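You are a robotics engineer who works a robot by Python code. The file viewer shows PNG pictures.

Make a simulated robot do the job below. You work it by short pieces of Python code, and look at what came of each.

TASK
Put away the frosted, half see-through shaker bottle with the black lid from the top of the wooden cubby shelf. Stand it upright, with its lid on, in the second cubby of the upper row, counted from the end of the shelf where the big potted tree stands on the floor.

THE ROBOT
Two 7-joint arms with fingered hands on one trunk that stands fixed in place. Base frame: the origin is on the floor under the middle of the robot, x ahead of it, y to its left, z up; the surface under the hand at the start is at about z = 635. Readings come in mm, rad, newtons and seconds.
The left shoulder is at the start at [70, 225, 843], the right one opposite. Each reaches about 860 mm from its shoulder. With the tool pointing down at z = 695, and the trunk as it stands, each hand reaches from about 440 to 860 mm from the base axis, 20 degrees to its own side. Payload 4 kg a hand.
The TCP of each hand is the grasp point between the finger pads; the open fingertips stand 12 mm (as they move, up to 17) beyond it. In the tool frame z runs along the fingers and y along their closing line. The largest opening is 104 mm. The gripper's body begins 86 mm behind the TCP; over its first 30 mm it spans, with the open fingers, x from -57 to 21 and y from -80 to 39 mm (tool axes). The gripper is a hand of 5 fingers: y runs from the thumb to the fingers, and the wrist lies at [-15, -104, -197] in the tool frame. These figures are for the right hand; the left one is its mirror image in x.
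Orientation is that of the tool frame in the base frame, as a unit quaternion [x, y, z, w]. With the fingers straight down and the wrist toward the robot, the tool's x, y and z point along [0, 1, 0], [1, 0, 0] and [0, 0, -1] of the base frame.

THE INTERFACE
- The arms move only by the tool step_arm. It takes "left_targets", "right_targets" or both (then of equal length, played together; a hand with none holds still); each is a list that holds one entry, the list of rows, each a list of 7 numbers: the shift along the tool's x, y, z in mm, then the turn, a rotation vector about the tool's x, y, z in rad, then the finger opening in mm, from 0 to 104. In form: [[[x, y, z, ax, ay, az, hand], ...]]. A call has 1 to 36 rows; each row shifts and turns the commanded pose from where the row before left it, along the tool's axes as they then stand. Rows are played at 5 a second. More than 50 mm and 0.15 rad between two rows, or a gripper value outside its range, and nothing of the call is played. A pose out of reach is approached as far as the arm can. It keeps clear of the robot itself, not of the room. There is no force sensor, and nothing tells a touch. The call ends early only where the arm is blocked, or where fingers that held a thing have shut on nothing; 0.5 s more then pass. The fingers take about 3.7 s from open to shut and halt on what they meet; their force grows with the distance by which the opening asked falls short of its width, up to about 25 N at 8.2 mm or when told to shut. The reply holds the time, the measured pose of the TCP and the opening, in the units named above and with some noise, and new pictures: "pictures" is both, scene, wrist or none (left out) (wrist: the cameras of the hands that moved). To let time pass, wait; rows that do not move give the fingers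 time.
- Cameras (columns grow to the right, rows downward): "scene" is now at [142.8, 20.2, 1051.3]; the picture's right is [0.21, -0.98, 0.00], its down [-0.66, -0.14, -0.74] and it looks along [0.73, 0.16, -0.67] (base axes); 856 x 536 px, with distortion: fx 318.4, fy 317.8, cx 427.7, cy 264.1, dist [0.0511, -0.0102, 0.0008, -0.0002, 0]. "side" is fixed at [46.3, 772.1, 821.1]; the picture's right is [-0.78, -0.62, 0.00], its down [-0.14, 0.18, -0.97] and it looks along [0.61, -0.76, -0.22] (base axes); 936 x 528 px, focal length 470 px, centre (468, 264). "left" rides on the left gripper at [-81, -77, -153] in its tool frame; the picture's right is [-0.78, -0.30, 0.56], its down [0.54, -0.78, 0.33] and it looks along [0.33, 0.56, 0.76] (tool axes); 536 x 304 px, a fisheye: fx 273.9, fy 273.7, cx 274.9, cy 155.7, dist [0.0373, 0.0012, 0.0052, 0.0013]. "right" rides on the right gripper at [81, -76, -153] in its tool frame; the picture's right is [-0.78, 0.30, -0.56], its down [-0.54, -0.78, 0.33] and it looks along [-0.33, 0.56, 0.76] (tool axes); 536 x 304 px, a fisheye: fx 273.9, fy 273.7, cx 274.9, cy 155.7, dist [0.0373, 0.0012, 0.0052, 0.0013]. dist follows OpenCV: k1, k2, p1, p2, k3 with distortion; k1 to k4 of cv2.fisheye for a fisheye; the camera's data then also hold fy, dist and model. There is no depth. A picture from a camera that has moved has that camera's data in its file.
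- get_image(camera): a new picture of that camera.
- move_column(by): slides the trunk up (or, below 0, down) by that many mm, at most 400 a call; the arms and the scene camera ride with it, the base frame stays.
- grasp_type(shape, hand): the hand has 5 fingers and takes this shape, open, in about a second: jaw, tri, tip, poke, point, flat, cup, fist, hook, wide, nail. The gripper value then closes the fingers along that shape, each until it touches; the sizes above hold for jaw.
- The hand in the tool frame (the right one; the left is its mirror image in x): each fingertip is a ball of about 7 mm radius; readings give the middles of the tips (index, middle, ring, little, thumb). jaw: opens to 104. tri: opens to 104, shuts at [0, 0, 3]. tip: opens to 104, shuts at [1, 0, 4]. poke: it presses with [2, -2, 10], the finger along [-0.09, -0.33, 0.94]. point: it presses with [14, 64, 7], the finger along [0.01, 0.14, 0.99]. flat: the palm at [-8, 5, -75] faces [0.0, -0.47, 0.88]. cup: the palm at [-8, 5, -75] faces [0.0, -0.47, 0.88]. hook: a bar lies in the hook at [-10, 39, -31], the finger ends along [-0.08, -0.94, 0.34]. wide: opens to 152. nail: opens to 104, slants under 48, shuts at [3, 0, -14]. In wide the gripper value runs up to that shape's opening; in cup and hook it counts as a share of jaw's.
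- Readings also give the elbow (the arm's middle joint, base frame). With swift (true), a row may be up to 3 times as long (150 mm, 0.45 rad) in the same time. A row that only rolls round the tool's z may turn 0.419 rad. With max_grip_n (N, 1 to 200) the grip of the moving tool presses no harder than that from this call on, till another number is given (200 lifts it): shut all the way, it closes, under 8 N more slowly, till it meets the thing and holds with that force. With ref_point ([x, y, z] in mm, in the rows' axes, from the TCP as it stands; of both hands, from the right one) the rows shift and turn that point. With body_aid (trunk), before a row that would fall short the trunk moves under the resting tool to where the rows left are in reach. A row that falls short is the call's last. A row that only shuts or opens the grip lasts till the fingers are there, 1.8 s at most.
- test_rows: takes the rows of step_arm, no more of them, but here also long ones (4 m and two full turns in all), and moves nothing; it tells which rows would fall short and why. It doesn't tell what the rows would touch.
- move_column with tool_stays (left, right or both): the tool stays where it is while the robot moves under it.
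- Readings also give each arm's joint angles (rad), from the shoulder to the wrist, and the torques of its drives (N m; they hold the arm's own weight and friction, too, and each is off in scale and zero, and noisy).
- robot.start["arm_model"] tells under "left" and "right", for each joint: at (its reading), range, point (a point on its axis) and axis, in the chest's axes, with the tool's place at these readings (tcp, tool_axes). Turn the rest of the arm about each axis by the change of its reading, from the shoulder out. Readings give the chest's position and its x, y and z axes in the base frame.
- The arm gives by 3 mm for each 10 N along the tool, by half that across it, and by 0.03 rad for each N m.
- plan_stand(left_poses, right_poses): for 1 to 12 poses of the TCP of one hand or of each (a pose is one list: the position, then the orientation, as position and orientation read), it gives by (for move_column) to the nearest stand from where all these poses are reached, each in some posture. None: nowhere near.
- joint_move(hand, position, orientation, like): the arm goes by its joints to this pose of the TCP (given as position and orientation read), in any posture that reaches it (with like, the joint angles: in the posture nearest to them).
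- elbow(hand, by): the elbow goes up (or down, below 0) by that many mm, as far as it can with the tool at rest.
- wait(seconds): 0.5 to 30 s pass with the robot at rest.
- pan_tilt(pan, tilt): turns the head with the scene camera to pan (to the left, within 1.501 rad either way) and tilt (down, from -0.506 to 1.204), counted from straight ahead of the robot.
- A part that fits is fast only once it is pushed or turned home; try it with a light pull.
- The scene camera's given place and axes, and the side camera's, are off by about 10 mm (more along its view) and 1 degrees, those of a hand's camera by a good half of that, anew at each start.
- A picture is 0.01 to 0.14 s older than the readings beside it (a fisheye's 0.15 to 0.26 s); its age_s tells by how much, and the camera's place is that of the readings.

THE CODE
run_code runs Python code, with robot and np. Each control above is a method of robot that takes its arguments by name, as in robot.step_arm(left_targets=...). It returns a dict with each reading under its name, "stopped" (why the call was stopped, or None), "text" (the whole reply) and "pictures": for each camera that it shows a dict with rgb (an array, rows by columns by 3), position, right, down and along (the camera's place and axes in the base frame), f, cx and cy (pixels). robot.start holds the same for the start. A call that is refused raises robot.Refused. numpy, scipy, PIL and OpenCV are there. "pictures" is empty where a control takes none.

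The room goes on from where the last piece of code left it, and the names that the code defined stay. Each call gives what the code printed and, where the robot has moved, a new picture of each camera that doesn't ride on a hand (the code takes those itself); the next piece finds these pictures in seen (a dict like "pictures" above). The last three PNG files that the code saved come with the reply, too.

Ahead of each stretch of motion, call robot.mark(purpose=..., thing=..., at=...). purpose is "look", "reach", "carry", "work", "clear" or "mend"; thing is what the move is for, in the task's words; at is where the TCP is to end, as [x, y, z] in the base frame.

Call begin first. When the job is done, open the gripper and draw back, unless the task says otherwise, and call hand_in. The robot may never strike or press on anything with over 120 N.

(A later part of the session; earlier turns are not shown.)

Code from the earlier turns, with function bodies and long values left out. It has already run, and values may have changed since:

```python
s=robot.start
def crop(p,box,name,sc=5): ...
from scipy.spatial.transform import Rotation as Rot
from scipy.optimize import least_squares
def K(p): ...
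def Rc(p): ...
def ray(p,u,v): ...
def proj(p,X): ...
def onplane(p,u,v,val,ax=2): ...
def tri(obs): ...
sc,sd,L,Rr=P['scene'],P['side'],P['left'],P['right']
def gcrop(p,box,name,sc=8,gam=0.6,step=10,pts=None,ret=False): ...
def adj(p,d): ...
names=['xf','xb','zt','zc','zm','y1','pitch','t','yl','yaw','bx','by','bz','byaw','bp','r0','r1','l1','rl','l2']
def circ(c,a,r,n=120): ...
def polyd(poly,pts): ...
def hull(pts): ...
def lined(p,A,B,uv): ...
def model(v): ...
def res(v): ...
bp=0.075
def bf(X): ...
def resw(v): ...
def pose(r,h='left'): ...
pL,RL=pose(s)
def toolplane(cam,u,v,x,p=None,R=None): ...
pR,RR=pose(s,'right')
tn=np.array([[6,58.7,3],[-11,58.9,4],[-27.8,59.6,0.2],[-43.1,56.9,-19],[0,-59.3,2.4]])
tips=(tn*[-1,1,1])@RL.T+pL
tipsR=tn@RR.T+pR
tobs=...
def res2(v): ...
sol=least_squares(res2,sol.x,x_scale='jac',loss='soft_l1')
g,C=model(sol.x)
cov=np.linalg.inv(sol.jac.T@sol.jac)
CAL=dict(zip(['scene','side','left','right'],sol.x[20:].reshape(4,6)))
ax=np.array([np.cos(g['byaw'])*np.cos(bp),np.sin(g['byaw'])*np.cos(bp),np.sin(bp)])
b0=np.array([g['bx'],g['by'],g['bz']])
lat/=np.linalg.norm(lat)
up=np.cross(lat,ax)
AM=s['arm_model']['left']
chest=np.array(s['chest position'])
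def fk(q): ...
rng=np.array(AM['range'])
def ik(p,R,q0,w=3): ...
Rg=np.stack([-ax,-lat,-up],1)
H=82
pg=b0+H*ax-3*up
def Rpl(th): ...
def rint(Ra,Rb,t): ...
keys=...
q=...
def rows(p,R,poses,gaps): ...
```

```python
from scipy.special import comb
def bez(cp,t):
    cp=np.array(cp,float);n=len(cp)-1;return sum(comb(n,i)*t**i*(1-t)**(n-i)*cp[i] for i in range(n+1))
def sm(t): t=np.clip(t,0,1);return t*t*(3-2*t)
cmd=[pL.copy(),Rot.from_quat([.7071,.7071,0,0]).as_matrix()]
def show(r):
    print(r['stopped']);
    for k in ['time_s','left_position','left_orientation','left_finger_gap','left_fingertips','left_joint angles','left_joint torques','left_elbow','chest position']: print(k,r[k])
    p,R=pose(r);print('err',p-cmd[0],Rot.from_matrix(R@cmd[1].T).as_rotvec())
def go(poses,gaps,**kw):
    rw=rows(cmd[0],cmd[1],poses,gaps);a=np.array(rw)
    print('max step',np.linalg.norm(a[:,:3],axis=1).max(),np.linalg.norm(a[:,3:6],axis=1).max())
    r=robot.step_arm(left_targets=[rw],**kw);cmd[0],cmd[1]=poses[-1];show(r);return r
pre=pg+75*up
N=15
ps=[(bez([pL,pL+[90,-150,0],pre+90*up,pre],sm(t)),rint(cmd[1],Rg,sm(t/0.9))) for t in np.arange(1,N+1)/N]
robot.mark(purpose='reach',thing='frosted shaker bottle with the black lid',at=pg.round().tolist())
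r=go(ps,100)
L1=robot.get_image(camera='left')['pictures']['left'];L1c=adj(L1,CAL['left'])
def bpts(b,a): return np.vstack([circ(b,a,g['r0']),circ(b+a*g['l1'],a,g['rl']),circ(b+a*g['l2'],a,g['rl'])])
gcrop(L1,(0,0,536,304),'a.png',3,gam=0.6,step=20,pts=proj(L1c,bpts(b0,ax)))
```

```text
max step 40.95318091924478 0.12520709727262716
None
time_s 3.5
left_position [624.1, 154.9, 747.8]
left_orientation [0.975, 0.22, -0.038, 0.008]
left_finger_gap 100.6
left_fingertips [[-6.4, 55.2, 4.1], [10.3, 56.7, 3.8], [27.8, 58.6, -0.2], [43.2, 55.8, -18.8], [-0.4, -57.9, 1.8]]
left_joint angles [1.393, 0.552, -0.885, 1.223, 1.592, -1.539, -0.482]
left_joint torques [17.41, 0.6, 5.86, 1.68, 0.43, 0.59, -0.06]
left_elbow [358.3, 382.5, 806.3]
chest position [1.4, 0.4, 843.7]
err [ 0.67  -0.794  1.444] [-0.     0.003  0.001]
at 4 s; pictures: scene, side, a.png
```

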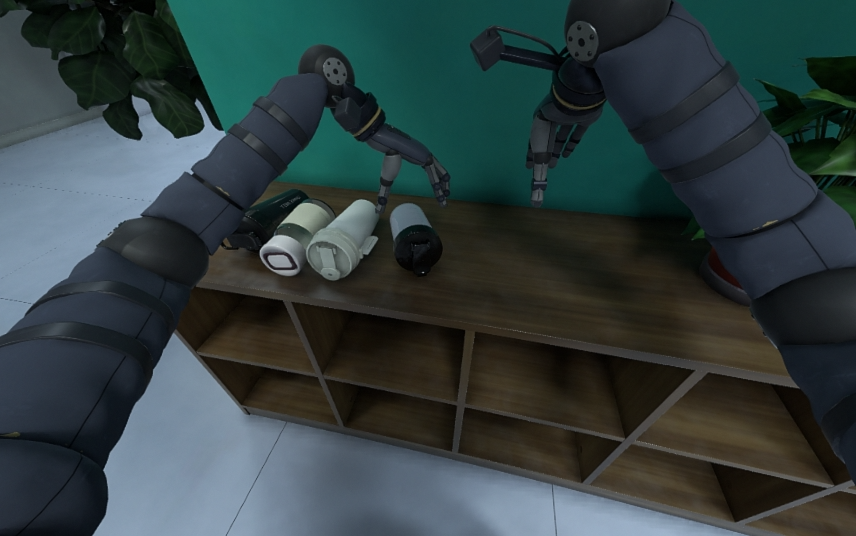

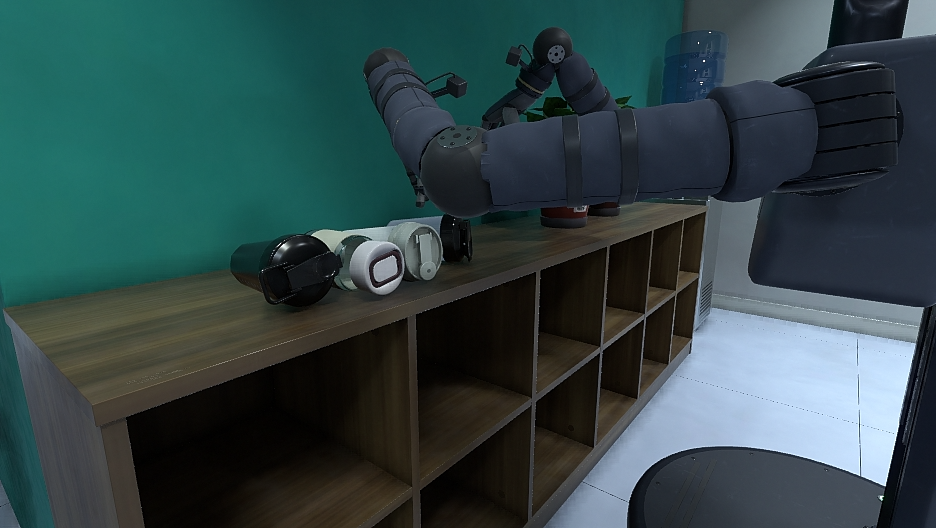

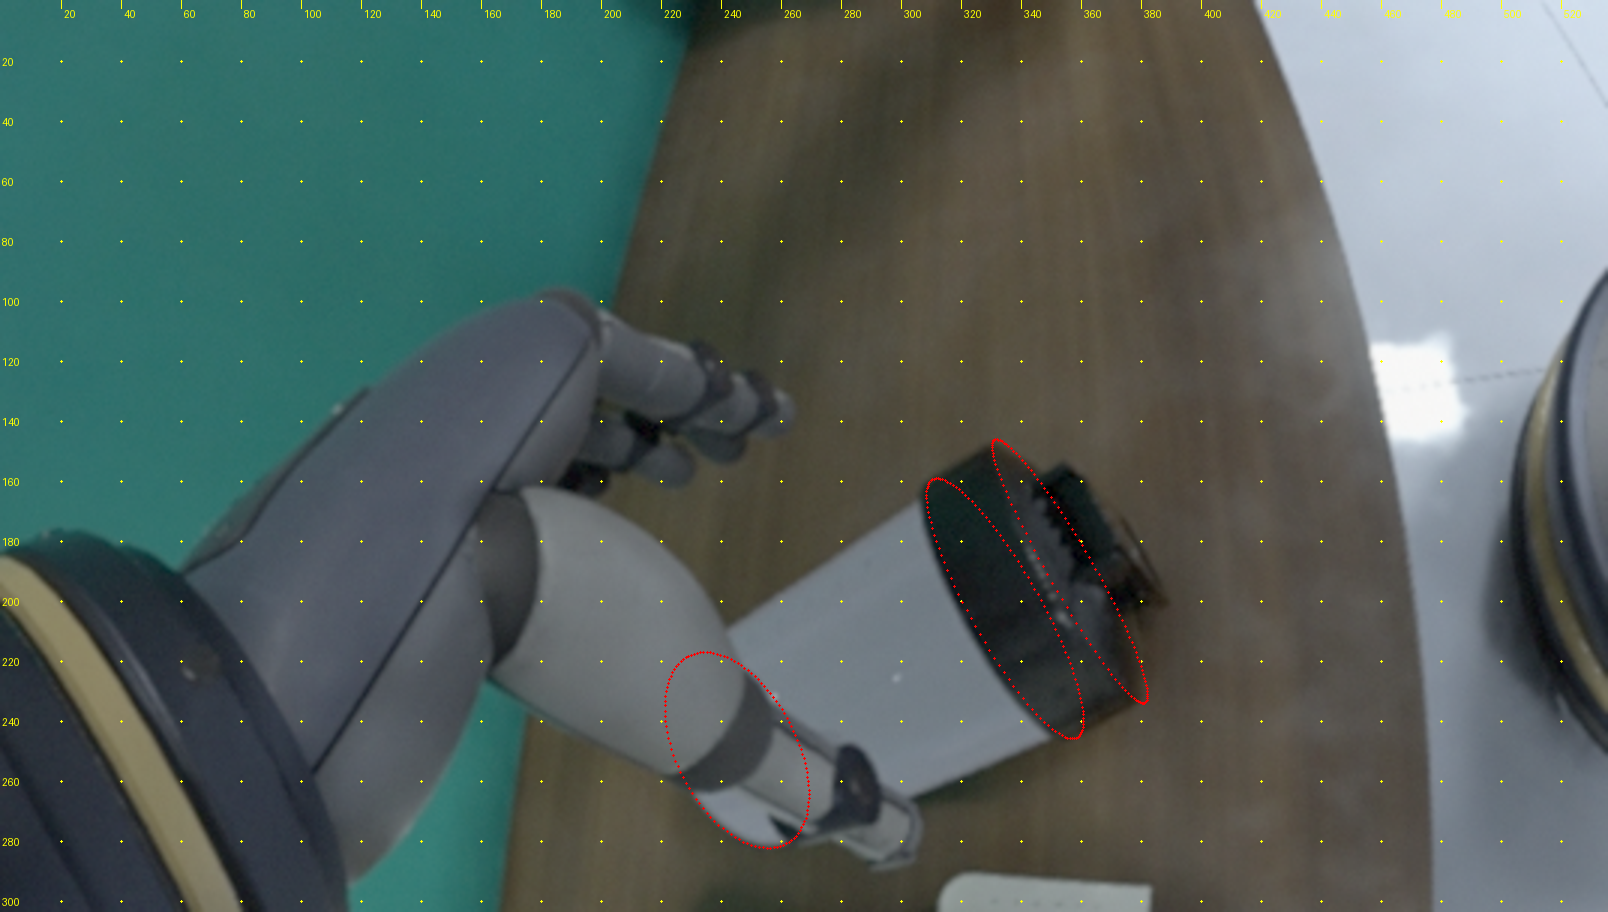

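```python
for n,o in {'tabcorner':[(C['left'],420,89.5),(C['scene'],377.5,238.5),(C['right'],10.5,102),(L1c,324,290.3)],'tabroot':[(C['left'],437,110.5),(C['scene'],367.5,254.3),(L1c,383.5,295)]}.items():
    X,e=tri(o);print(n,X,e,bf(X))
for z in (665,680,695):
    print(z,[bf(onplane(L1c,*uv,z)) for uv in [(324,290.3),(350,292.3),(383.5,295)]])
gcrop(seen['scene'],(340,120,480,290),'a.png',6)
```

```text
tabcorner [604.612 221.44  674.351] [np.float64(2.7), np.float64(0.5), np.float64(3.1), np.float64(0.4)] [65.487 67.472  1.033]
tabroot [552.921 222.469 676.943] [np.float64(0.4), np.float64(0.4), np.float64(0.3)] [111.822  90.537   0.15 ]
665 [array([61.895, 67.004, -8.074]), array([83.217, 77.36 , -9.677]), array([108.771,  90.796, -11.597])]
680 [array([68.226, 68.049,  6.492]), array([88.224, 77.762,  4.989]), array([112.189,  90.363,   3.189])]
695 [array([74.557, 69.094, 21.059]), array([93.23 , 78.163, 19.656]), array([115.608,  89.929,  17.974])]
at 4 s; pictures: a.png
```

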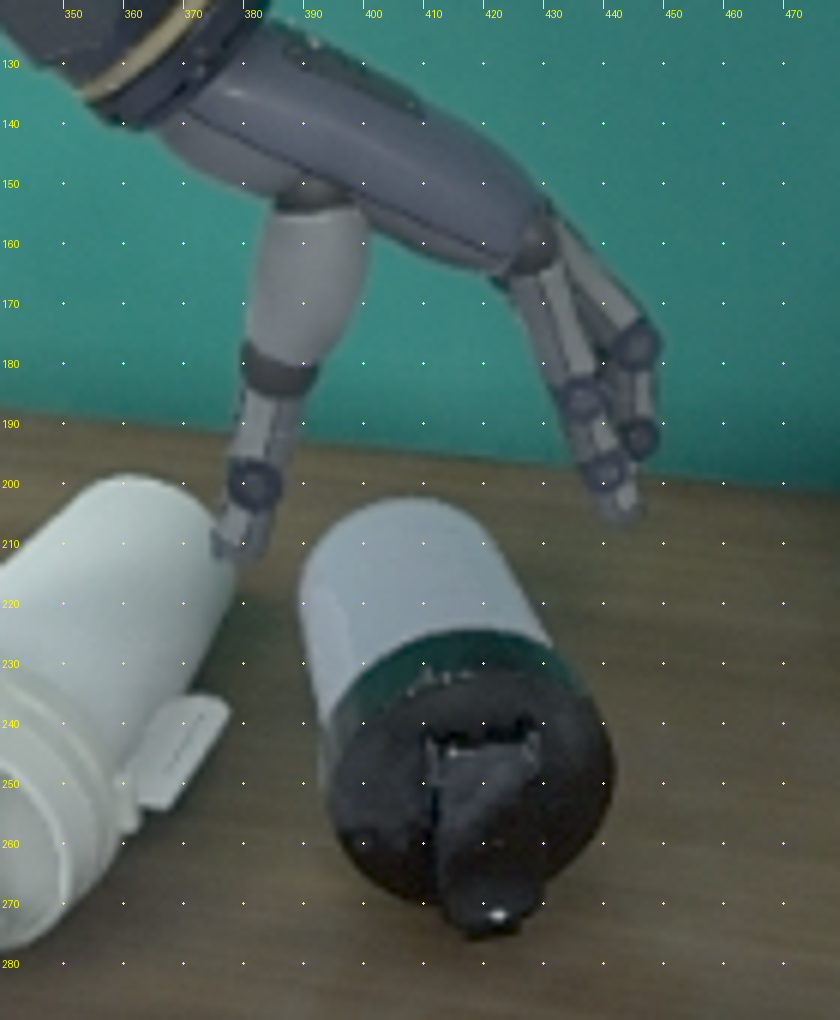

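```python
pg2=pg-1*up+0.5*lat
N=6
ps=[(pre+(pg2-pre)*sm(t),Rg) for t in np.arange(1,N+1)/N]
r=go(ps+[(pg2,Rg)]*2,[100]*(N+1)+[0]);rg=r
L2=robot.get_image(camera='left')['pictures']['left'];L2c=adj(L2,CAL['left'])
S2=robot.get_image(camera='scene')['pictures']['scene']
gcrop(L2,(0,0,536,304),'a.png',3,gam=0.6,step=20,pts=proj(L2c,bpts(b0,ax)))
gcrop(S2,(340,140,480,290),'b.png',6,pts=proj(adj(S2,CAL['scene']),bpts(b0,ax))[::3])
```

```text
max step 18.29669224717755 5.117286279614208e-17
None
time_s 7.1
left_position [617.1, 152.2, 671.9]
left_orientation [0.975, 0.22, -0.038, 0.008]
left_finger_gap 74.9
left_fingertips [[-5.6, 46.6, 6.0], [10.8, 43.1, 4.2], [28.2, 43.4, 0.1], [42.3, 45.0, -12.5], [-1.1, -39.9, 4.1]]
left_joint angles [1.234, 0.592, -0.89, 1.318, 1.546, -1.428, -0.504]
left_joint torques [17.1, 1.8, 6.5, 2.47, 0.45, 0.49, -0.02]
left_elbow [336.9, 397.5, 762.7]
chest position [1.4, 0.3, 843.7]
err [-0.97  -1.507  1.33 ] [-0.     0.003  0.001]
at 7 s; pictures: scene, side, a.png, b.png
```

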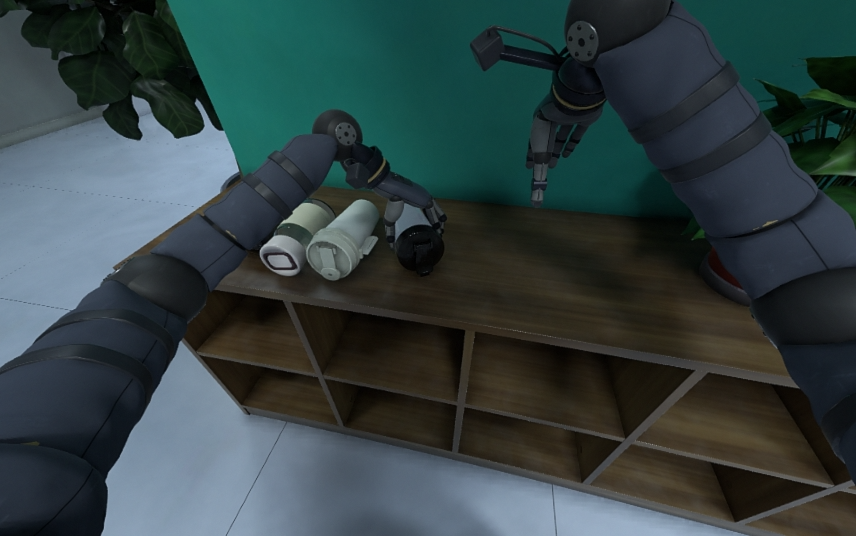

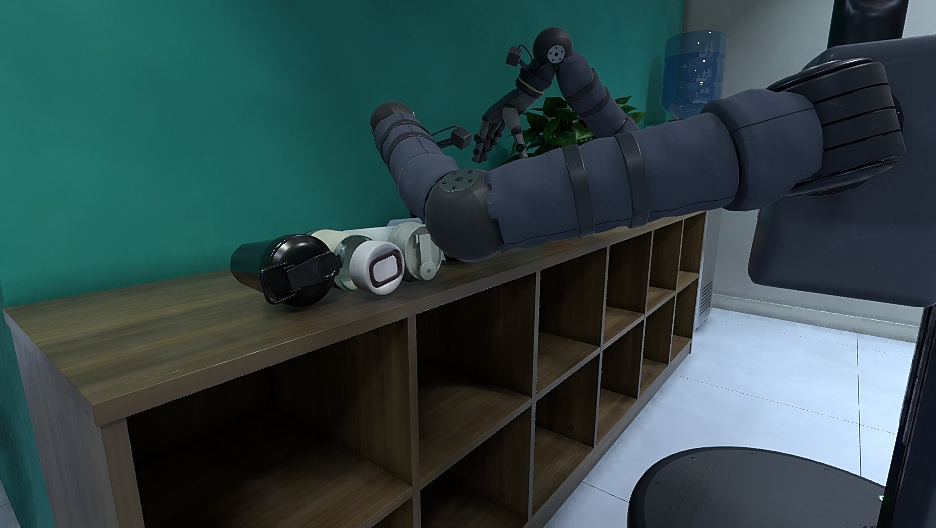

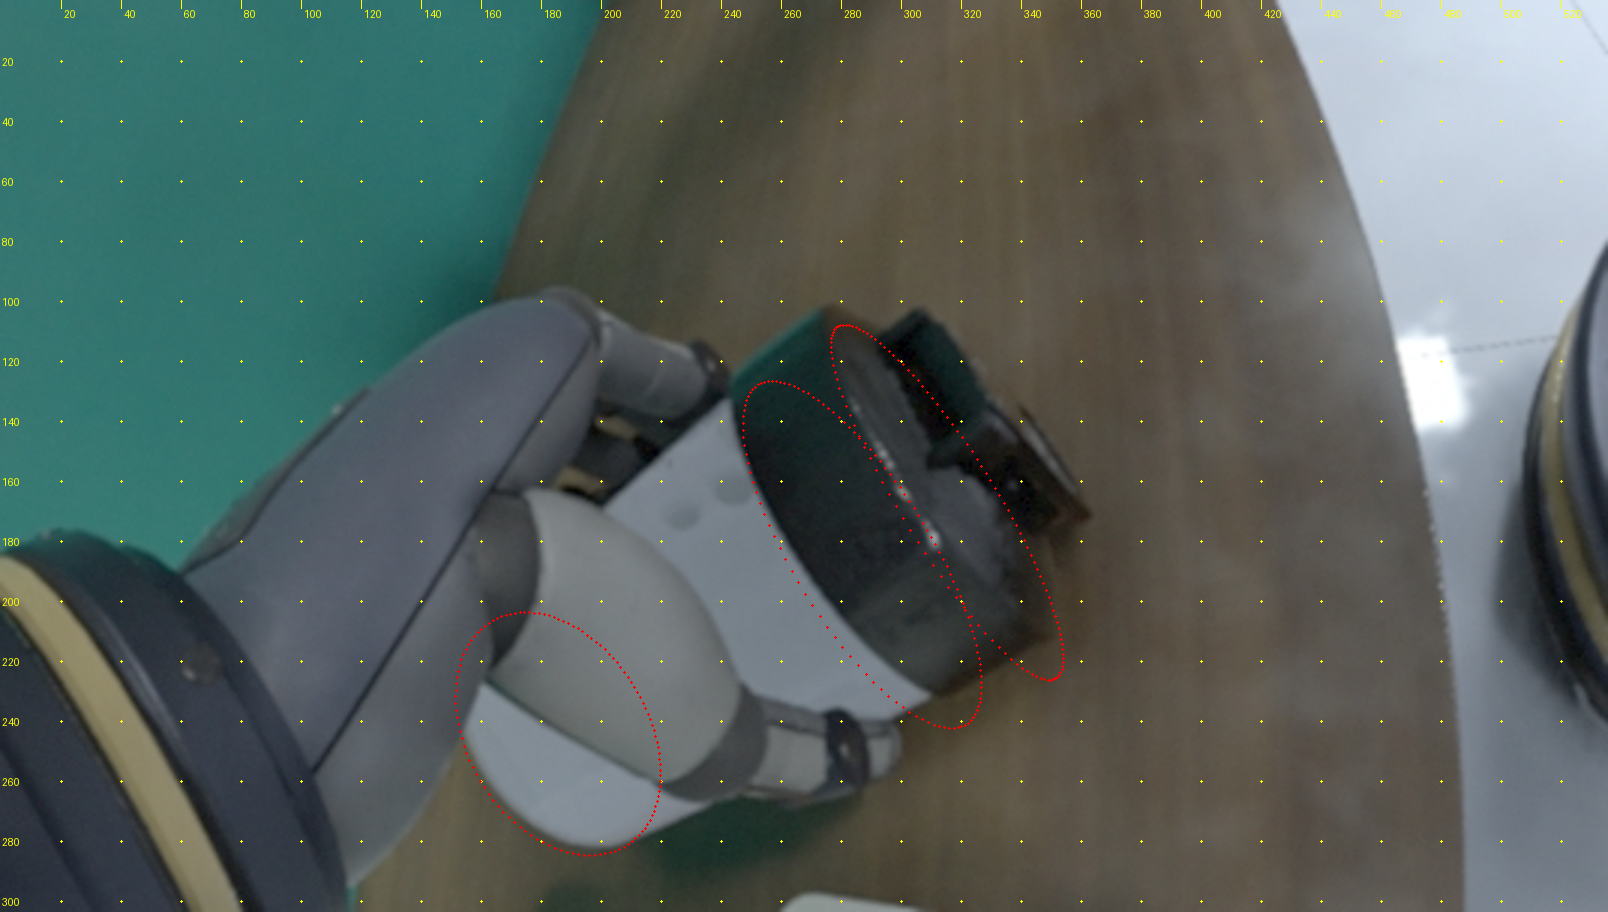

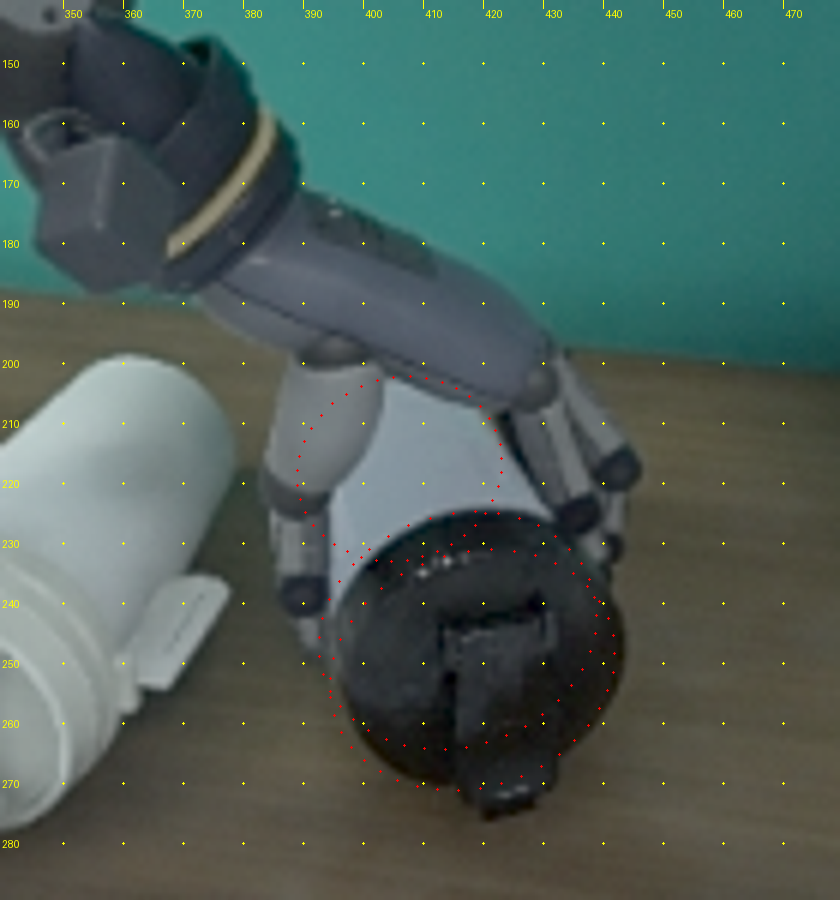

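```python
robot.mark(purpose='carry',thing='frosted shaker bottle with the black lid',at=[580,180,436])
pl=pg2+[-8,-2,70]
N=5
r=go([(bez([pg2,pg2+[0,0,40],pl],sm(t)),Rg) for t in np.arange(1,N+1)/N],0);rl=r
L3=robot.get_image(camera='left')['pictures']['left'];L3c=adj(L3,CAL['left'])
S3=robot.get_image(camera='scene')['pictures']['scene'];R3=robot.get_image(camera='right')['pictures']['right']
gcrop(L3,(140,80,380,304),'a.png',5,gam=0.55)
gcrop(S3,(370,140,480,260),'b.png',8)
gcrop(R3,(0,0,130,200),'c.png',6)
```

```text
max step 20.863276061059825 0.0
None
time_s 8.6
left_position [610.4, 149.1, 741.0]
left_orientation [0.975, 0.22, -0.039, 0.007]
left_finger_gap 70.1
left_fingertips [[-5.7, 46.1, 6.0], [11.1, 41.7, 3.7], [26.8, 41.8, 0.2], [42.3, 45.0, -12.5], [-0.6, -40.9, 3.4]]
left_joint angles [1.353, 0.569, -0.859, 1.311, 1.574, -1.538, -0.431]
left_joint torques [17.47, 1.62, 6.72, 1.99, 0.56, 0.6, -0.06]
left_elbow [353.6, 391.0, 794.5]
chest position [1.5, 0.3, 843.7]
err [ 0.33  -2.607  0.43 ] [0.001 0.005 0.001]
at 9 s; pictures: scene, side, a.png, b.png, c.png
```

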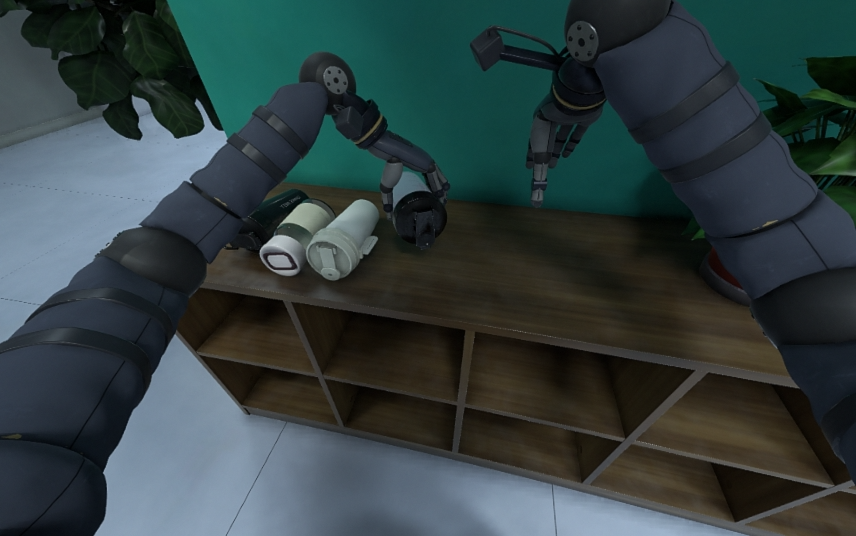

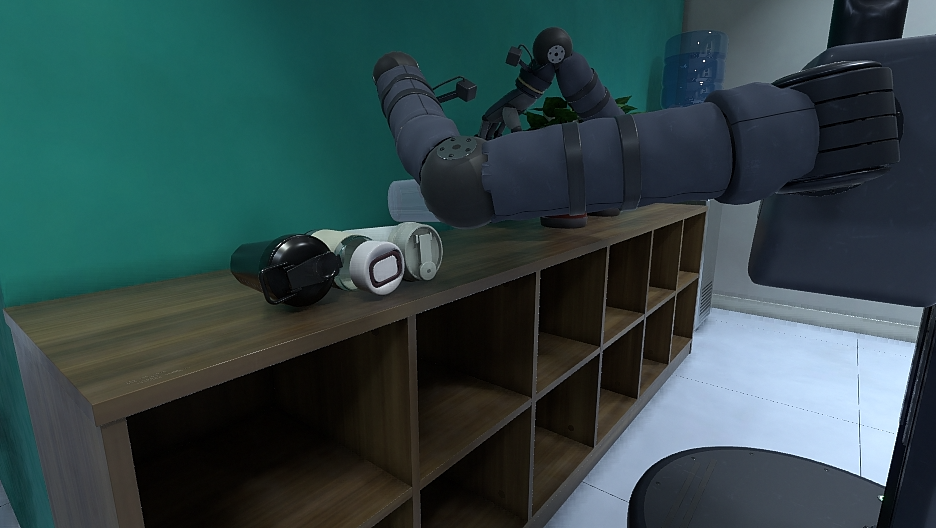

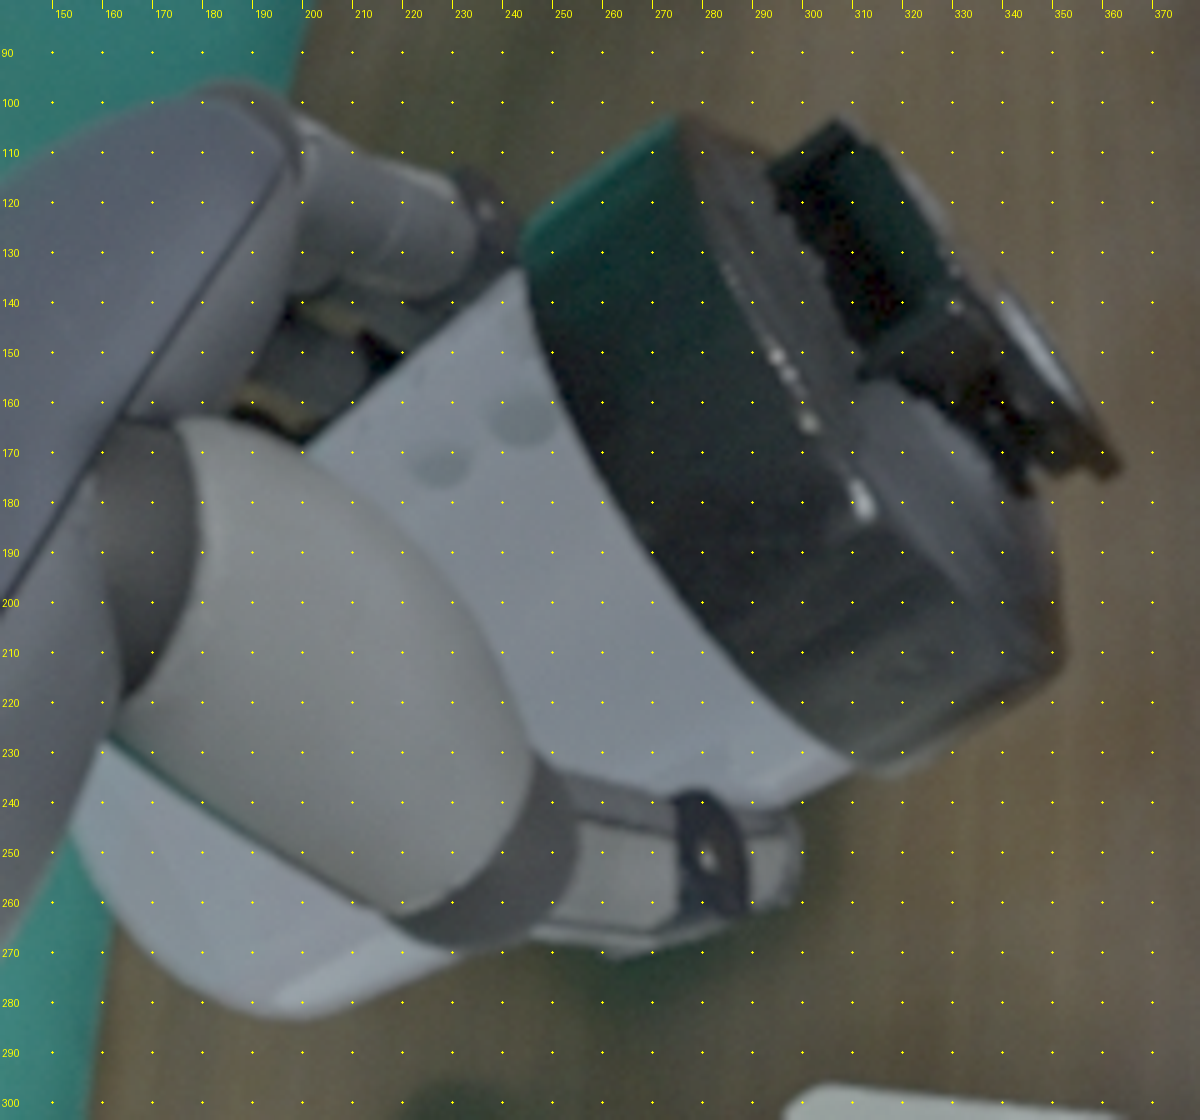

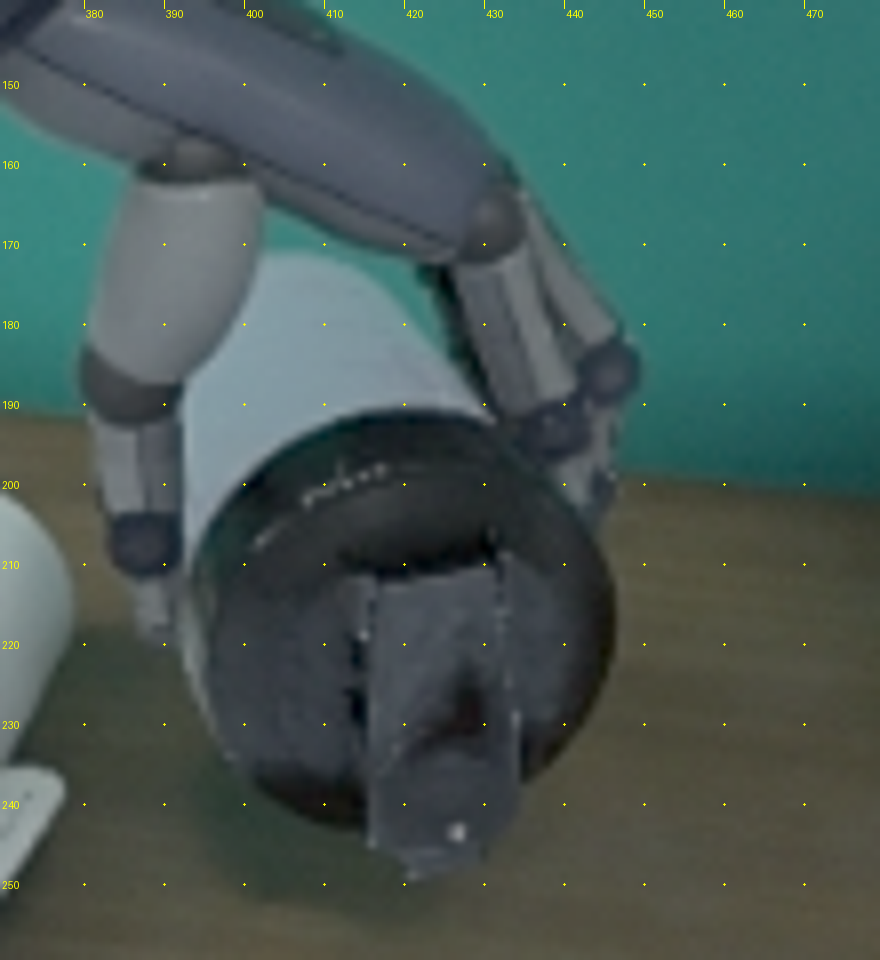

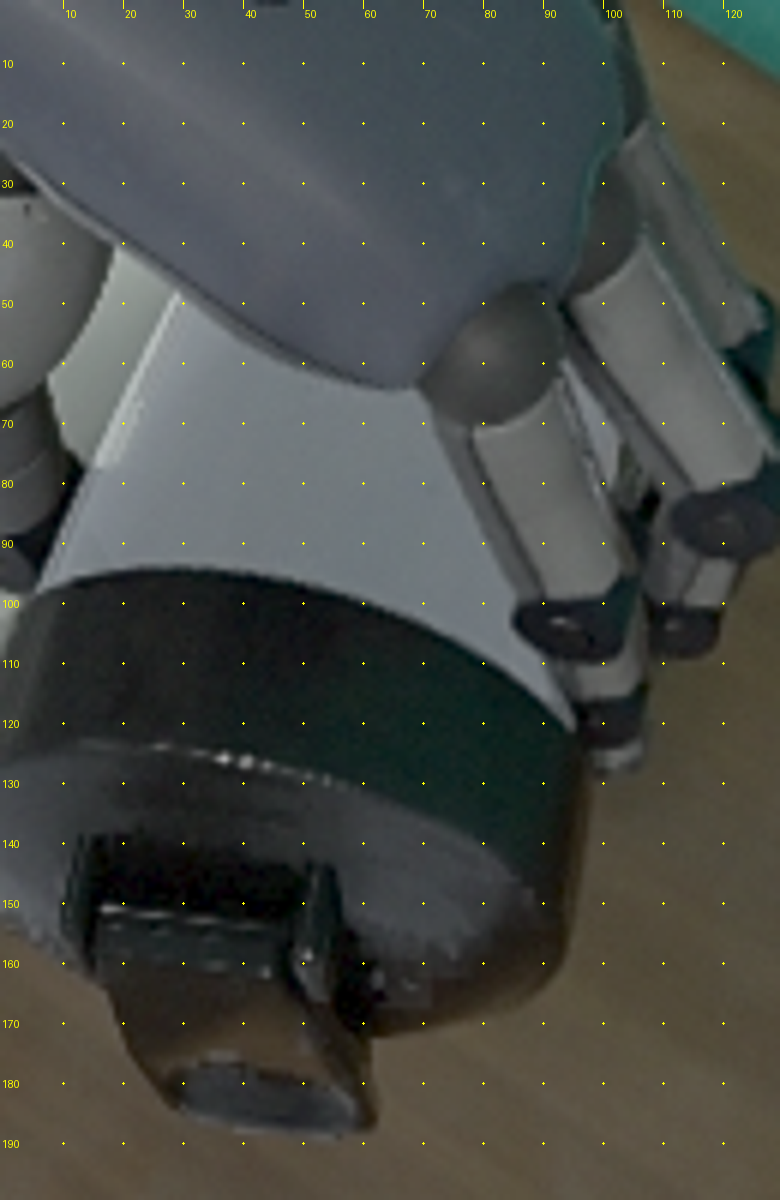

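```python
p3,Rm3=pose(rl)
C3={'left':L3c,'scene':adj(S3,CAL['scene']),'right':adj(R3,CAL['right']),'side':C['side']}
body3={'left':[(242,133.3),(220,151.5),(201,168),(154,247),(160,259.5),(170,272),(180,279),(197,283.5),(210,280.3),(230,271),(297,240.5),(308,235)],
 'scene':[(402,171),(410,171.5),(416,174.5),(422,181.5),(429,190)],'right':[(29,48),(15,77),(7,95)]}
lidlow3={'left':[(244.5,135),(249,152),(258,172),(270,192),(281,206.5),(292,219),(307,231)],'right':[(8,97.5),(20,94.5),(33,94),(50,96.7),(70,103.7),(85,112.5)],'scene':[(400,199.3),(410,192.7),(420,190.6),(429,191.7)]}
lid3={'left':[(250,119.5),(262,110.5),(272,103.5),(326,231),(340,222),(351,213.5)],'right':[(97,130),(95.5,145),(93.5,157)],'scene':[(446.3,217),(443,229),(397.5,232.5),(404,240),(392.6,218)]}
def resh(v):
    b=p3+Rm3@v[:3];a=np.array([-1,v[3],v[4]]);a=Rm3@a/np.linalg.norm(a);r=[]
    for k in body3: r.extend(polyd(hull(proj(C3[k],np.vstack([circ(b,a,g['r0']),circ(b+a*g['l1'],a,g['r1'])]))),body3[k]))
    for k in lid3: r.extend(polyd(hull(proj(C3[k],np.vstack([circ(b+a*g['l2'],a,g['rl']),circ(b+a*g['l1'],a,g['rl'])]))),lid3[k]))
    for k in lidlow3: r.extend(polyd(proj(C3[k],circ(b+a*g['l1'],a,g['rl'])),lidlow3[k]))
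    return r
sh=least_squares(resh,[82,0,-3,0,0],x_scale='jac');print(sh.x,np.sqrt(np.mean(sh.fun**2)),sh.fun)
bt=sh.x[:3];at=np.array([-1,sh.x[3],sh.x[4]]);at/=np.linalg.norm(at)
# correction: rotates the in-hand axis on to tool -x
def corr(at):
    c=np.cross(at,[-1,0,0.]);return Rot.from_rotvec(c/np.linalg.norm(c)*np.arcsin(np.linalg.norm(c))).as_matrix()
Q=corr(at);print(Rpl(-55)@Q@at)
gcrop(seen['side'],(370,160,470,240),'a.png',10,pts=proj(C['side'],bpts(p3+Rm3@bt,Rm3@at))[::3])
from scipy.interpolate import CubicSpline
def boxd(X,lo,hi): return np.linalg.norm(np.maximum(0,np.maximum(np.array(lo)-X,X-np.array(hi))),axis=1)
boxes={'top':([472,-900,611],[852,700,633]),'mid':([472,-900,337],[852,700,355]),'d1':([472,348,0],[852,366,612]),'d2':([472,15,0],[852,32,612]),'bottles':([500,218,632],[730,540,735]),'rhand':([480,-120,805],[690,65,1080])}
def clear(poses,q):
    out=[]
    for p,R in poses:
        q,e=ik(p,R,q);o=fk(q)[2]
        T=np.array([[0,-45,3],[-6,50,3],[27,55,0],[43,55,-15],[45,60,-40],[45,30,-80],[45,-20,-110],[-81,-77,-160],[15,-60,-140],[15,-104,-197]]);rad=[10,10,12,12,15,15,20,28,40,48]
        B=np.vstack([circ(bt,at,37,16),circ(bt+at*107,at,44,16),circ(bt+at*150,at,44,16)])
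        X=np.vstack([T@R.T+p,B@R.T+p,[o[3]+(o[5]-o[3])*t for t in np.linspace(0,1,6)]]);rad=np.r_[rad,np.zeros(len(B)),[58]*6]
        d={k:int((boxd(X,*b)-rad).min()) for k,b in boxes.items()};print(p.round(),round(e,1),o[3].round(),d)
pin=np.array([440,182,462.]);
cp=[pl,[560,150,800],[370,165,830],[365,180,640],[350,186,465],pin]
tt=np.linspace(0,1,400);cur=np.array([bez(cp,t) for t in tt]);sl=np.r_[0,np.cumsum(np.linalg.norm(np.diff(cur,axis=0),axis=1))];print(sl[-1])
def trap(t,a=.2):
    t=np.clip(t,0,1);vm=1/(1-a)
    return vm*t*t/(2*a) if t<a else (1-vm*(1-t)**2/(2*a) if t>1-a else vm*(t-a/2))
N=32;carry=[]
for t in np.arange(1,N+1)/N:
    p=bez(cp,np.interp(trap(t)*sl[-1],sl,tt));R=rint(Rg,Rpl(-80)@Q,trap(t/.68,.25));R=Rot.from_rotvec([0,0,np.radians(20)*sm((t-.6)/.4)]).as_matrix()@R;carry.append((p,R))
clear(carry,np.array(rl['left_joint angles']))
rw=rows(cmd[0],cmd[1],carry,0);a=np.array(rw);print(np.linalg.norm(a[:,:3],axis=1).max(),np.linalg.norm(a[:,3:6],axis=1).max())
print(robot.test_rows(left_targets=[rows(cmd[0],cmd[1],carry+[(np.array([580,180,455.]),Rpl(-55)@Q),(np.array([580,180,435.]),Rpl(-55)@Q)],0)])['text'])
```

```text
[84.079 -0.903 -7.011  0.04   0.01 ] 0.8377395767826019 [-0.398 -1.424 -1.726  0.731  0.437 -0.114 -0.059  0.053 -0.371 -0.388 -1.037 -0.697  0.449  0.805  0.905  0.979  0.716 -1.426 -0.782  0.233 -1.236 -0.916
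 -0.257 -0.651  0.086  1.888  0.155 -0.176  0.058  0.146 -0.387  0.054 -0.605  0.173  0.52   0.242  0.362  0.651  0.725  1.203  1.441 -1.457 -1.589 -1.311
 -1.2   -0.883 -0.37  -0.575 -0.724 -0.716 -0.337]
[0. 0. 1.]
515.2846832967443
[609. 152. 742.] 0.0 [351. 394. 792.] {'top': 71, 'mid': 349, 'd1': 161, 'd2': 122, 'bottles': 0, 'rhand': 34}
[606. 152. 745.] 0.0 [349. 397. 791.] {'top': 73, 'mid': 351, 'd1': 161, 'd2': 125, 'bottles': 0, 'rhand': 32}
[600. 152. 750.] 0.0 [345. 403. 788.] {'top': 75, 'mid': 353, 'd1': 162, 'd2': 131, 'bottles': 0, 'rhand': 28}
[591. 152. 757.] 0.0 [338. 411. 783.] {'top': 78, 'mid': 356, 'd1': 163, 'd2': 139, 'bottles': 0, 'rhand': 22}
[579. 152. 764.] 0.0 [328. 423. 776.] {'top': 80, 'mid': 358, 'd1': 163, 'd2': 149, 'bottles': 0, 'rhand': 20}
[563. 153. 770.] 0.0 [313. 437. 767.] {'top': 80, 'mid': 358, 'd1': 165, 'd2': 159, 'bottles': 0, 'rhand': 17}
[543. 154. 775.] 0.0 [293. 454. 756.] {'top': 79, 'mid': 357, 'd1': 170, 'd2': 166, 'bottles': 0, 'rhand': 16}
[523. 156. 776.] 0.0 [270. 471. 747.] {'top': 75, 'mid': 353, 'd1': 167, 'd2': 169, 'bottles': 0, 'rhand': 19}
[503. 157. 775.] 0.0 [242. 488. 739.] {'top': 68, 'mid': 346, 'd1': 162, 'd2': 171, 'bottles': 0, 'rhand': 21}
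[484. 159. 770.] 0.0 [210. 505. 734.] {'top': 59, 'mid': 337, 'd1': 156, 'd2': 170, 'bottles': 0, 'rhand': 25}
[466. 161. 762.] 0.0 [176. 519. 735.] {'top': 47, 'mid': 325, 'd1': 148, 'd2': 164, 'bottles': 0, 'rhand': 35}
[449. 164. 751.] 0.0 [141. 531. 740.] {'top': 33, 'mid': 311, 'd1': 139, 'd2': 157, 'bottles': 0, 'rhand': 47}
[434. 166. 738.] 0.0 [110. 538. 743.] {'top': 22, 'mid': 296, 'd1': 131, 'd2': 149, 'bottles': 0, 'rhand': 59}
[421. 168. 722.] 0.0 [ 81. 535. 728.] {'top': 12, 'mid': 281, 'd1': 114, 'd2': 143, 'bottles': -4, 'rhand': 72}
[410. 170. 705.] 0.0 [ 52. 525. 705.] {'top': 6, 'mid': 266, 'd1': 100, 'd2': 139, 'bottles': 4, 'rhand': 86}
[401. 171. 688.] 0.0 [ 24. 509. 681.] {'top': 16, 'mid': 250, 'd1': 94, 'd2': 138, 'bottles': 16, 'rhand': 101}
[394. 173. 669.] 0.0 [ -3. 488. 658.] {'top': 1, 'mid': 234, 'd1': 88, 'd2': 138, 'bottles': 27, 'rhand': 118}
[388. 175. 650.] 0.0 [-26. 466. 639.] {'top': 8, 'mid': 216, 'd1': 88, 'd2': 137, 'bottles': 39, 'rhand': 135}
[384. 176. 630.] 0.0 [-43. 443. 623.] {'top': 19, 'mid': 197, 'd1': 93, 'd2': 134, 'bottles': 56, 'rhand': 152}
[381. 178. 610.] 0.0 [-56. 422. 611.] {'top': 31, 'mid': 179, 'd1': 96, 'd2': 133, 'bottles': 69, 'rhand': 169}
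[379. 179. 590.] 0.0 [-65. 403. 601.] {'top': 35, 'mid': 160, 'd1': 99, 'd2': 134, 'bottles': 75, 'rhand': 186}
[379. 180. 570.] 0.0 [-70. 386. 592.] {'top': 44, 'mid': 142, 'd1': 100, 'd2': 135, 'bottles': 80, 'rhand': 203}
[380. 181. 550.] 0.0 [-74. 369. 584.] {'top': 47, 'mid': 123, 'd1': 100, 'd2': 136, 'bottles': 80, 'rhand': 220}
[383. 182. 530.] 0.0 [-75. 351. 576.] {'top': 47, 'mid': 104, 'd1': 99, 'd2': 136, 'bottles': 84, 'rhand': 237}
[388. 182. 511.] 0.0 [-74. 334. 567.] {'top': 52, 'mid': 85, 'd1': 97, 'd2': 134, 'bottles': 90, 'rhand': 253}
[396. 183. 492.] 0.0 [-69. 317. 559.] {'top': 61, 'mid': 66, 'd1': 94, 'd2': 131, 'bottles': 98, 'rhand': 269}
[405. 183. 478.] 0.0 [-63. 303. 552.] {'top': 70, 'mid': 49, 'd1': 90, 'd2': 127, 'bottles': 104, 'rhand': 280}
[416. 183. 469.] 0.0 [-56. 291. 546.] {'top': 77, 'mid': 35, 'd1': 85, 'd2': 123, 'bottles': 107, 'rhand': 286}
[426. 183. 464.] 0.0 [-50. 283. 542.] {'top': 80, 'mid': 27, 'd1': 81, 'd2': 120, 'bottles': 108, 'rhand': 289}
[434. 182. 463.] 0.0 [-45. 277. 539.] {'top': 82, 'mid': 23, 'd1': 79, 'd2': 118, 'bottles': 107, 'rhand': 290}
[438. 182. 462.] 0.0 [-43. 273. 537.] {'top': 83, 'mid': 22, 'd1': 77, 'd2': 116, 'bottles': 107, 'rhand': 290}
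[440. 182. 462.] 0.0 [-42. 271. 537.] {'top': 83, 'mid': 22, 'd1': 77, 'd2': 116, 'bottles': 106, 'rhand': 290}
20.124816393844743 0.11542641903880055
every row is in reach
left fingertips at the last pose, as now bent (base frame): [[620.0, 201.0, 444.0], [616.0, 200.0, 426.0], [615.0, 204.0, 410.0], [610.0, 216.0, 394.0], [548.0, 154.0, 435.0]]
at 9 s; pictures: scene, side, a.png
```

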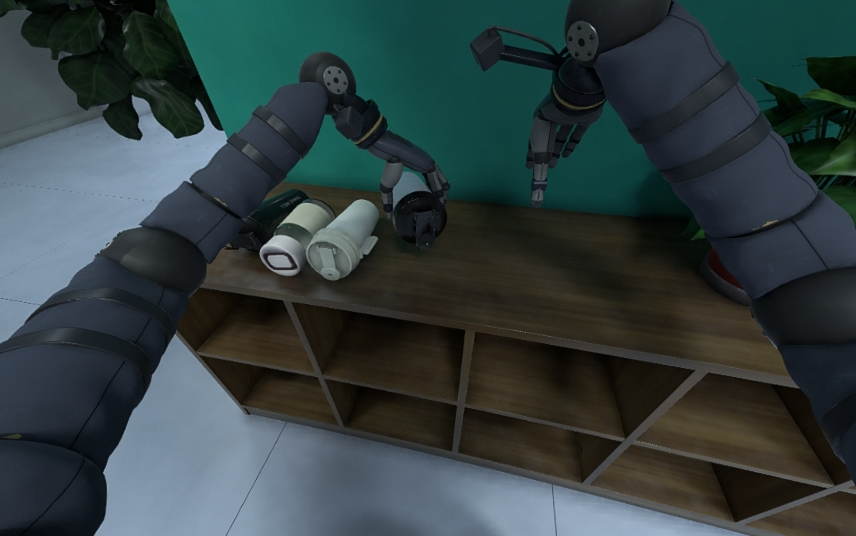

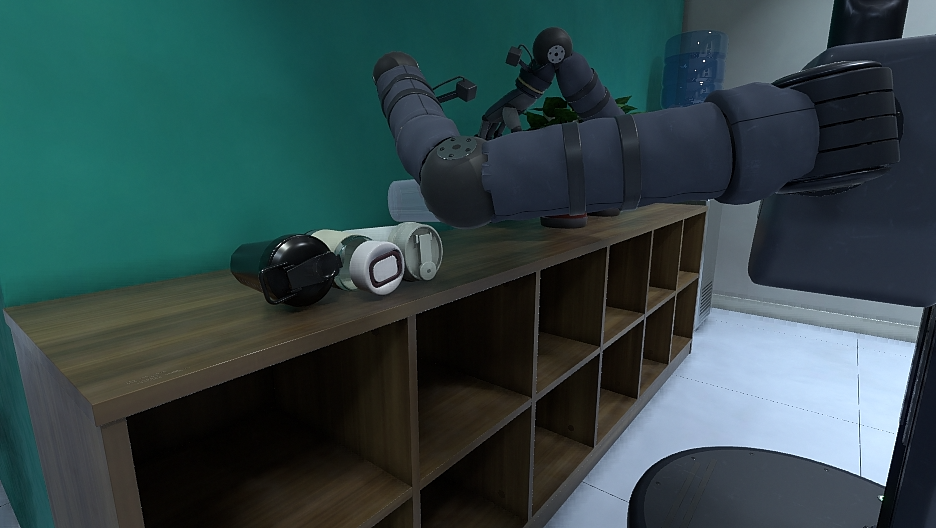

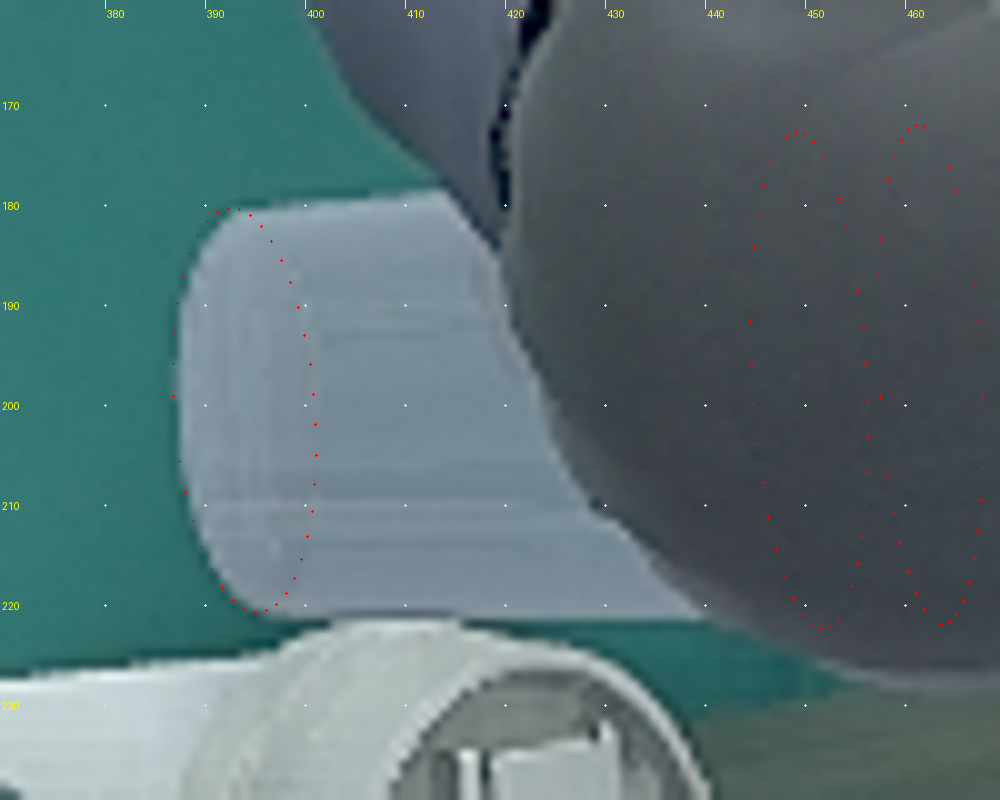

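```python
def segd(X,A,B):
    A=np.array(A,float);e=np.array(B,float)-A;t=np.clip((X-A)@e/(e@e),0,1);return np.linalg.norm(X-A-t[:,None]*e,axis=1)
caps={'white':([530,280,682],[700,286,666],50),'glass':([520,370,675],[700,370,675],48),'rcam':([532,39,980],[520,-50,990],35),'rfing':([670,-40,825],[550,-40,825],25),'rpalm':([620,-50,890],[504,-56,1019],55)}
boxes={k:v for k,v in boxes.items() if k in('top','mid','d1','d2')}
def clear(poses,q,held=True):
    for p,R in poses:
        q,e=ik(p,R,q);o=fk(q)[2]
        T=np.array([[0,-45,3],[-6,50,3],[27,55,0],[43,55,-15],[45,60,-40],[45,30,-80],[45,-20,-110],[-81,-77,-160],[15,-60,-140],[15,-104,-197]]);rad=[10,10,12,12,15,15,20,28,40,48]
        B=np.vstack([circ(bt+at*h,at,min(44,37+h*7/107),24) for h in range(0,151,10)])
        X=np.vstack([T@R.T+p,B@R.T+p,[o[3]+(o[5]-o[3])*t for t in np.linspace(0,1,6)]]);rad=np.r_[rad,np.zeros(len(B)),[58]*6]
        d={k:int((boxd(X,*b)-rad).min()) for k,b in boxes.items()};d.update({k:int((segd(X,c[0],c[1])-c[2]-rad).min()) for k,c in caps.items()});print(p.round(),round(e,1),round(q[3],2),list(d.values()))
pin=np.array([450,182,468.]);
cp=[pl,[560,152,805],[330,175,870],[335,190,650],[335,188,472],pin]
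cur=np.array([bez(cp,t) for t in tt]);sl=np.r_[0,np.cumsum(np.linalg.norm(np.diff(cur,axis=0),axis=1))];print(sl[-1])
N=34;carry=[]
for t in np.arange(1,N+1)/N:
    p=bez(cp,np.interp(trap(t)*sl[-1],sl,tt));R=rint(Rg,Rpl(-85)@Q,trap(t/.6,.2));R=Rot.from_rotvec([0,0,np.radians(25)*sm((t-.6)/.4)]).as_matrix()@R;carry.append((p,R))
print(list(boxes)+list(caps));clear(carry,np.array(rl['left_joint angles']))
rw=rows(cmd[0],cmd[1],carry,0);a=np.array(rw);print(np.linalg.norm(a[:,:3],axis=1).max(),np.linalg.norm(a[:,3:6],axis=1).max())
print(robot.test_rows(left_targets=[rows(cmd[0],cmd[1],carry+[(np.array([580,180,455.]),Rpl(-55)@Q),(np.array([580,180,435.]),Rpl(-55)@Q)],0)])['text'])
```

```text
566.6703997183147
['top', 'mid', 'd1', 'd2', 'white', 'glass', 'rcam', 'rfing', 'rpalm']
[609. 152. 742.] 0.0 1.32 [71, 349, 161, 122, 36, 83, 108, 110, 129]
[606. 152. 745.] 0.0 1.33 [72, 350, 161, 126, 35, 84, 109, 108, 126]
[601. 152. 751.] 0.0 1.35 [74, 352, 161, 133, 34, 83, 112, 105, 122]
[592. 152. 757.] 0.0 1.38 [75, 353, 160, 142, 32, 82, 119, 102, 118]
[581. 153. 765.] 0.0 1.44 [77, 355, 160, 153, 31, 82, 127, 100, 115]
[566. 154. 773.] 0.0 1.51 [78, 356, 162, 163, 29, 85, 122, 99, 115]
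[547. 156. 780.] 0.0 1.6 [80, 358, 169, 171, 27, 91, 114, 101, 119]
[527. 158. 785.] 0.0 1.7 [80, 358, 170, 176, 24, 96, 111, 106, 126]
[507. 160. 788.] 0.0 1.8 [78, 356, 169, 178, 21, 102, 111, 115, 135]
[486. 162. 788.] 0.0 1.9 [74, 352, 165, 177, 23, 99, 116, 126, 145]
[466. 165. 785.] 0.0 2.0 [68, 346, 160, 172, 27, 98, 125, 139, 158]
[446. 167. 778.] 0.0 2.09 [59, 337, 154, 166, 27, 87, 138, 152, 172]
[428. 170. 768.] 0.1 2.17 [52, 326, 147, 159, 29, 81, 154, 165, 188]
[412. 172. 756.] 0.0 2.24 [46, 315, 137, 153, 34, 79, 172, 178, 204]
[398. 174. 740.] 0.0 2.29 [38, 303, 125, 149, 31, 81, 192, 191, 221]
[386. 177. 723.] 0.0 2.32 [38, 288, 116, 147, 32, 82, 212, 203, 239]
[377. 178. 704.] 0.0 2.33 [33, 272, 105, 146, 41, 89, 232, 216, 255]
[370. 180. 685.] 0.0 2.32 [27, 254, 101, 147, 53, 100, 251, 228, 271]
[365. 181. 665.] 0.0 2.29 [32, 236, 101, 148, 67, 111, 271, 240, 286]
[362. 183. 644.] 0.0 2.24 [38, 217, 104, 150, 81, 122, 290, 251, 300]
[360. 184. 624.] 0.0 2.19 [45, 198, 105, 150, 94, 133, 308, 262, 312]
[360. 184. 603.] 0.0 2.14 [52, 179, 105, 149, 97, 144, 326, 273, 325]
[361. 185. 582.] 0.0 2.09 [54, 160, 104, 149, 99, 147, 344, 284, 337]
[365. 185. 561.] 0.0 2.04 [61, 140, 103, 147, 102, 149, 361, 295, 349]
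[370. 186. 541.] 0.0 1.99 [57, 120, 101, 145, 106, 152, 378, 305, 359]
[377. 185. 522.] 0.0 1.93 [54, 100, 98, 141, 111, 155, 393, 316, 369]
[387. 185. 504.] 0.0 1.87 [57, 79, 94, 136, 116, 159, 407, 324, 377]
[400. 185. 488.] 0.0 1.82 [63, 60, 88, 130, 120, 161, 418, 331, 383]
[414. 184. 478.] 0.0 1.78 [68, 44, 83, 125, 121, 162, 425, 334, 385]
[426. 183. 472.] 0.0 1.75 [72, 34, 78, 120, 121, 162, 428, 334, 385]
[436. 183. 470.] 0.0 1.74 [75, 30, 75, 117, 120, 161, 429, 333, 383]
[444. 182. 468.] 0.0 1.73 [76, 29, 74, 115, 118, 159, 429, 332, 381]
[448. 182. 468.] 0.0 1.73 [77, 28, 73, 114, 117, 159, 428, 332, 380]
[450. 182. 468.] 0.0 1.73 [77, 28, 73, 114, 117, 158, 428, 331, 379]
20.828355344391316 0.1126355810505263
every row is in reach
left fingertips at the last pose, as now bent (base frame): [[620.0, 200.0, 443.0], [616.0, 200.0, 426.0], [615.0, 203.0, 410.0], [609.0, 215.0, 394.0], [548.0, 153.0, 435.0]]
at 9 s; pictures: scene, side
```

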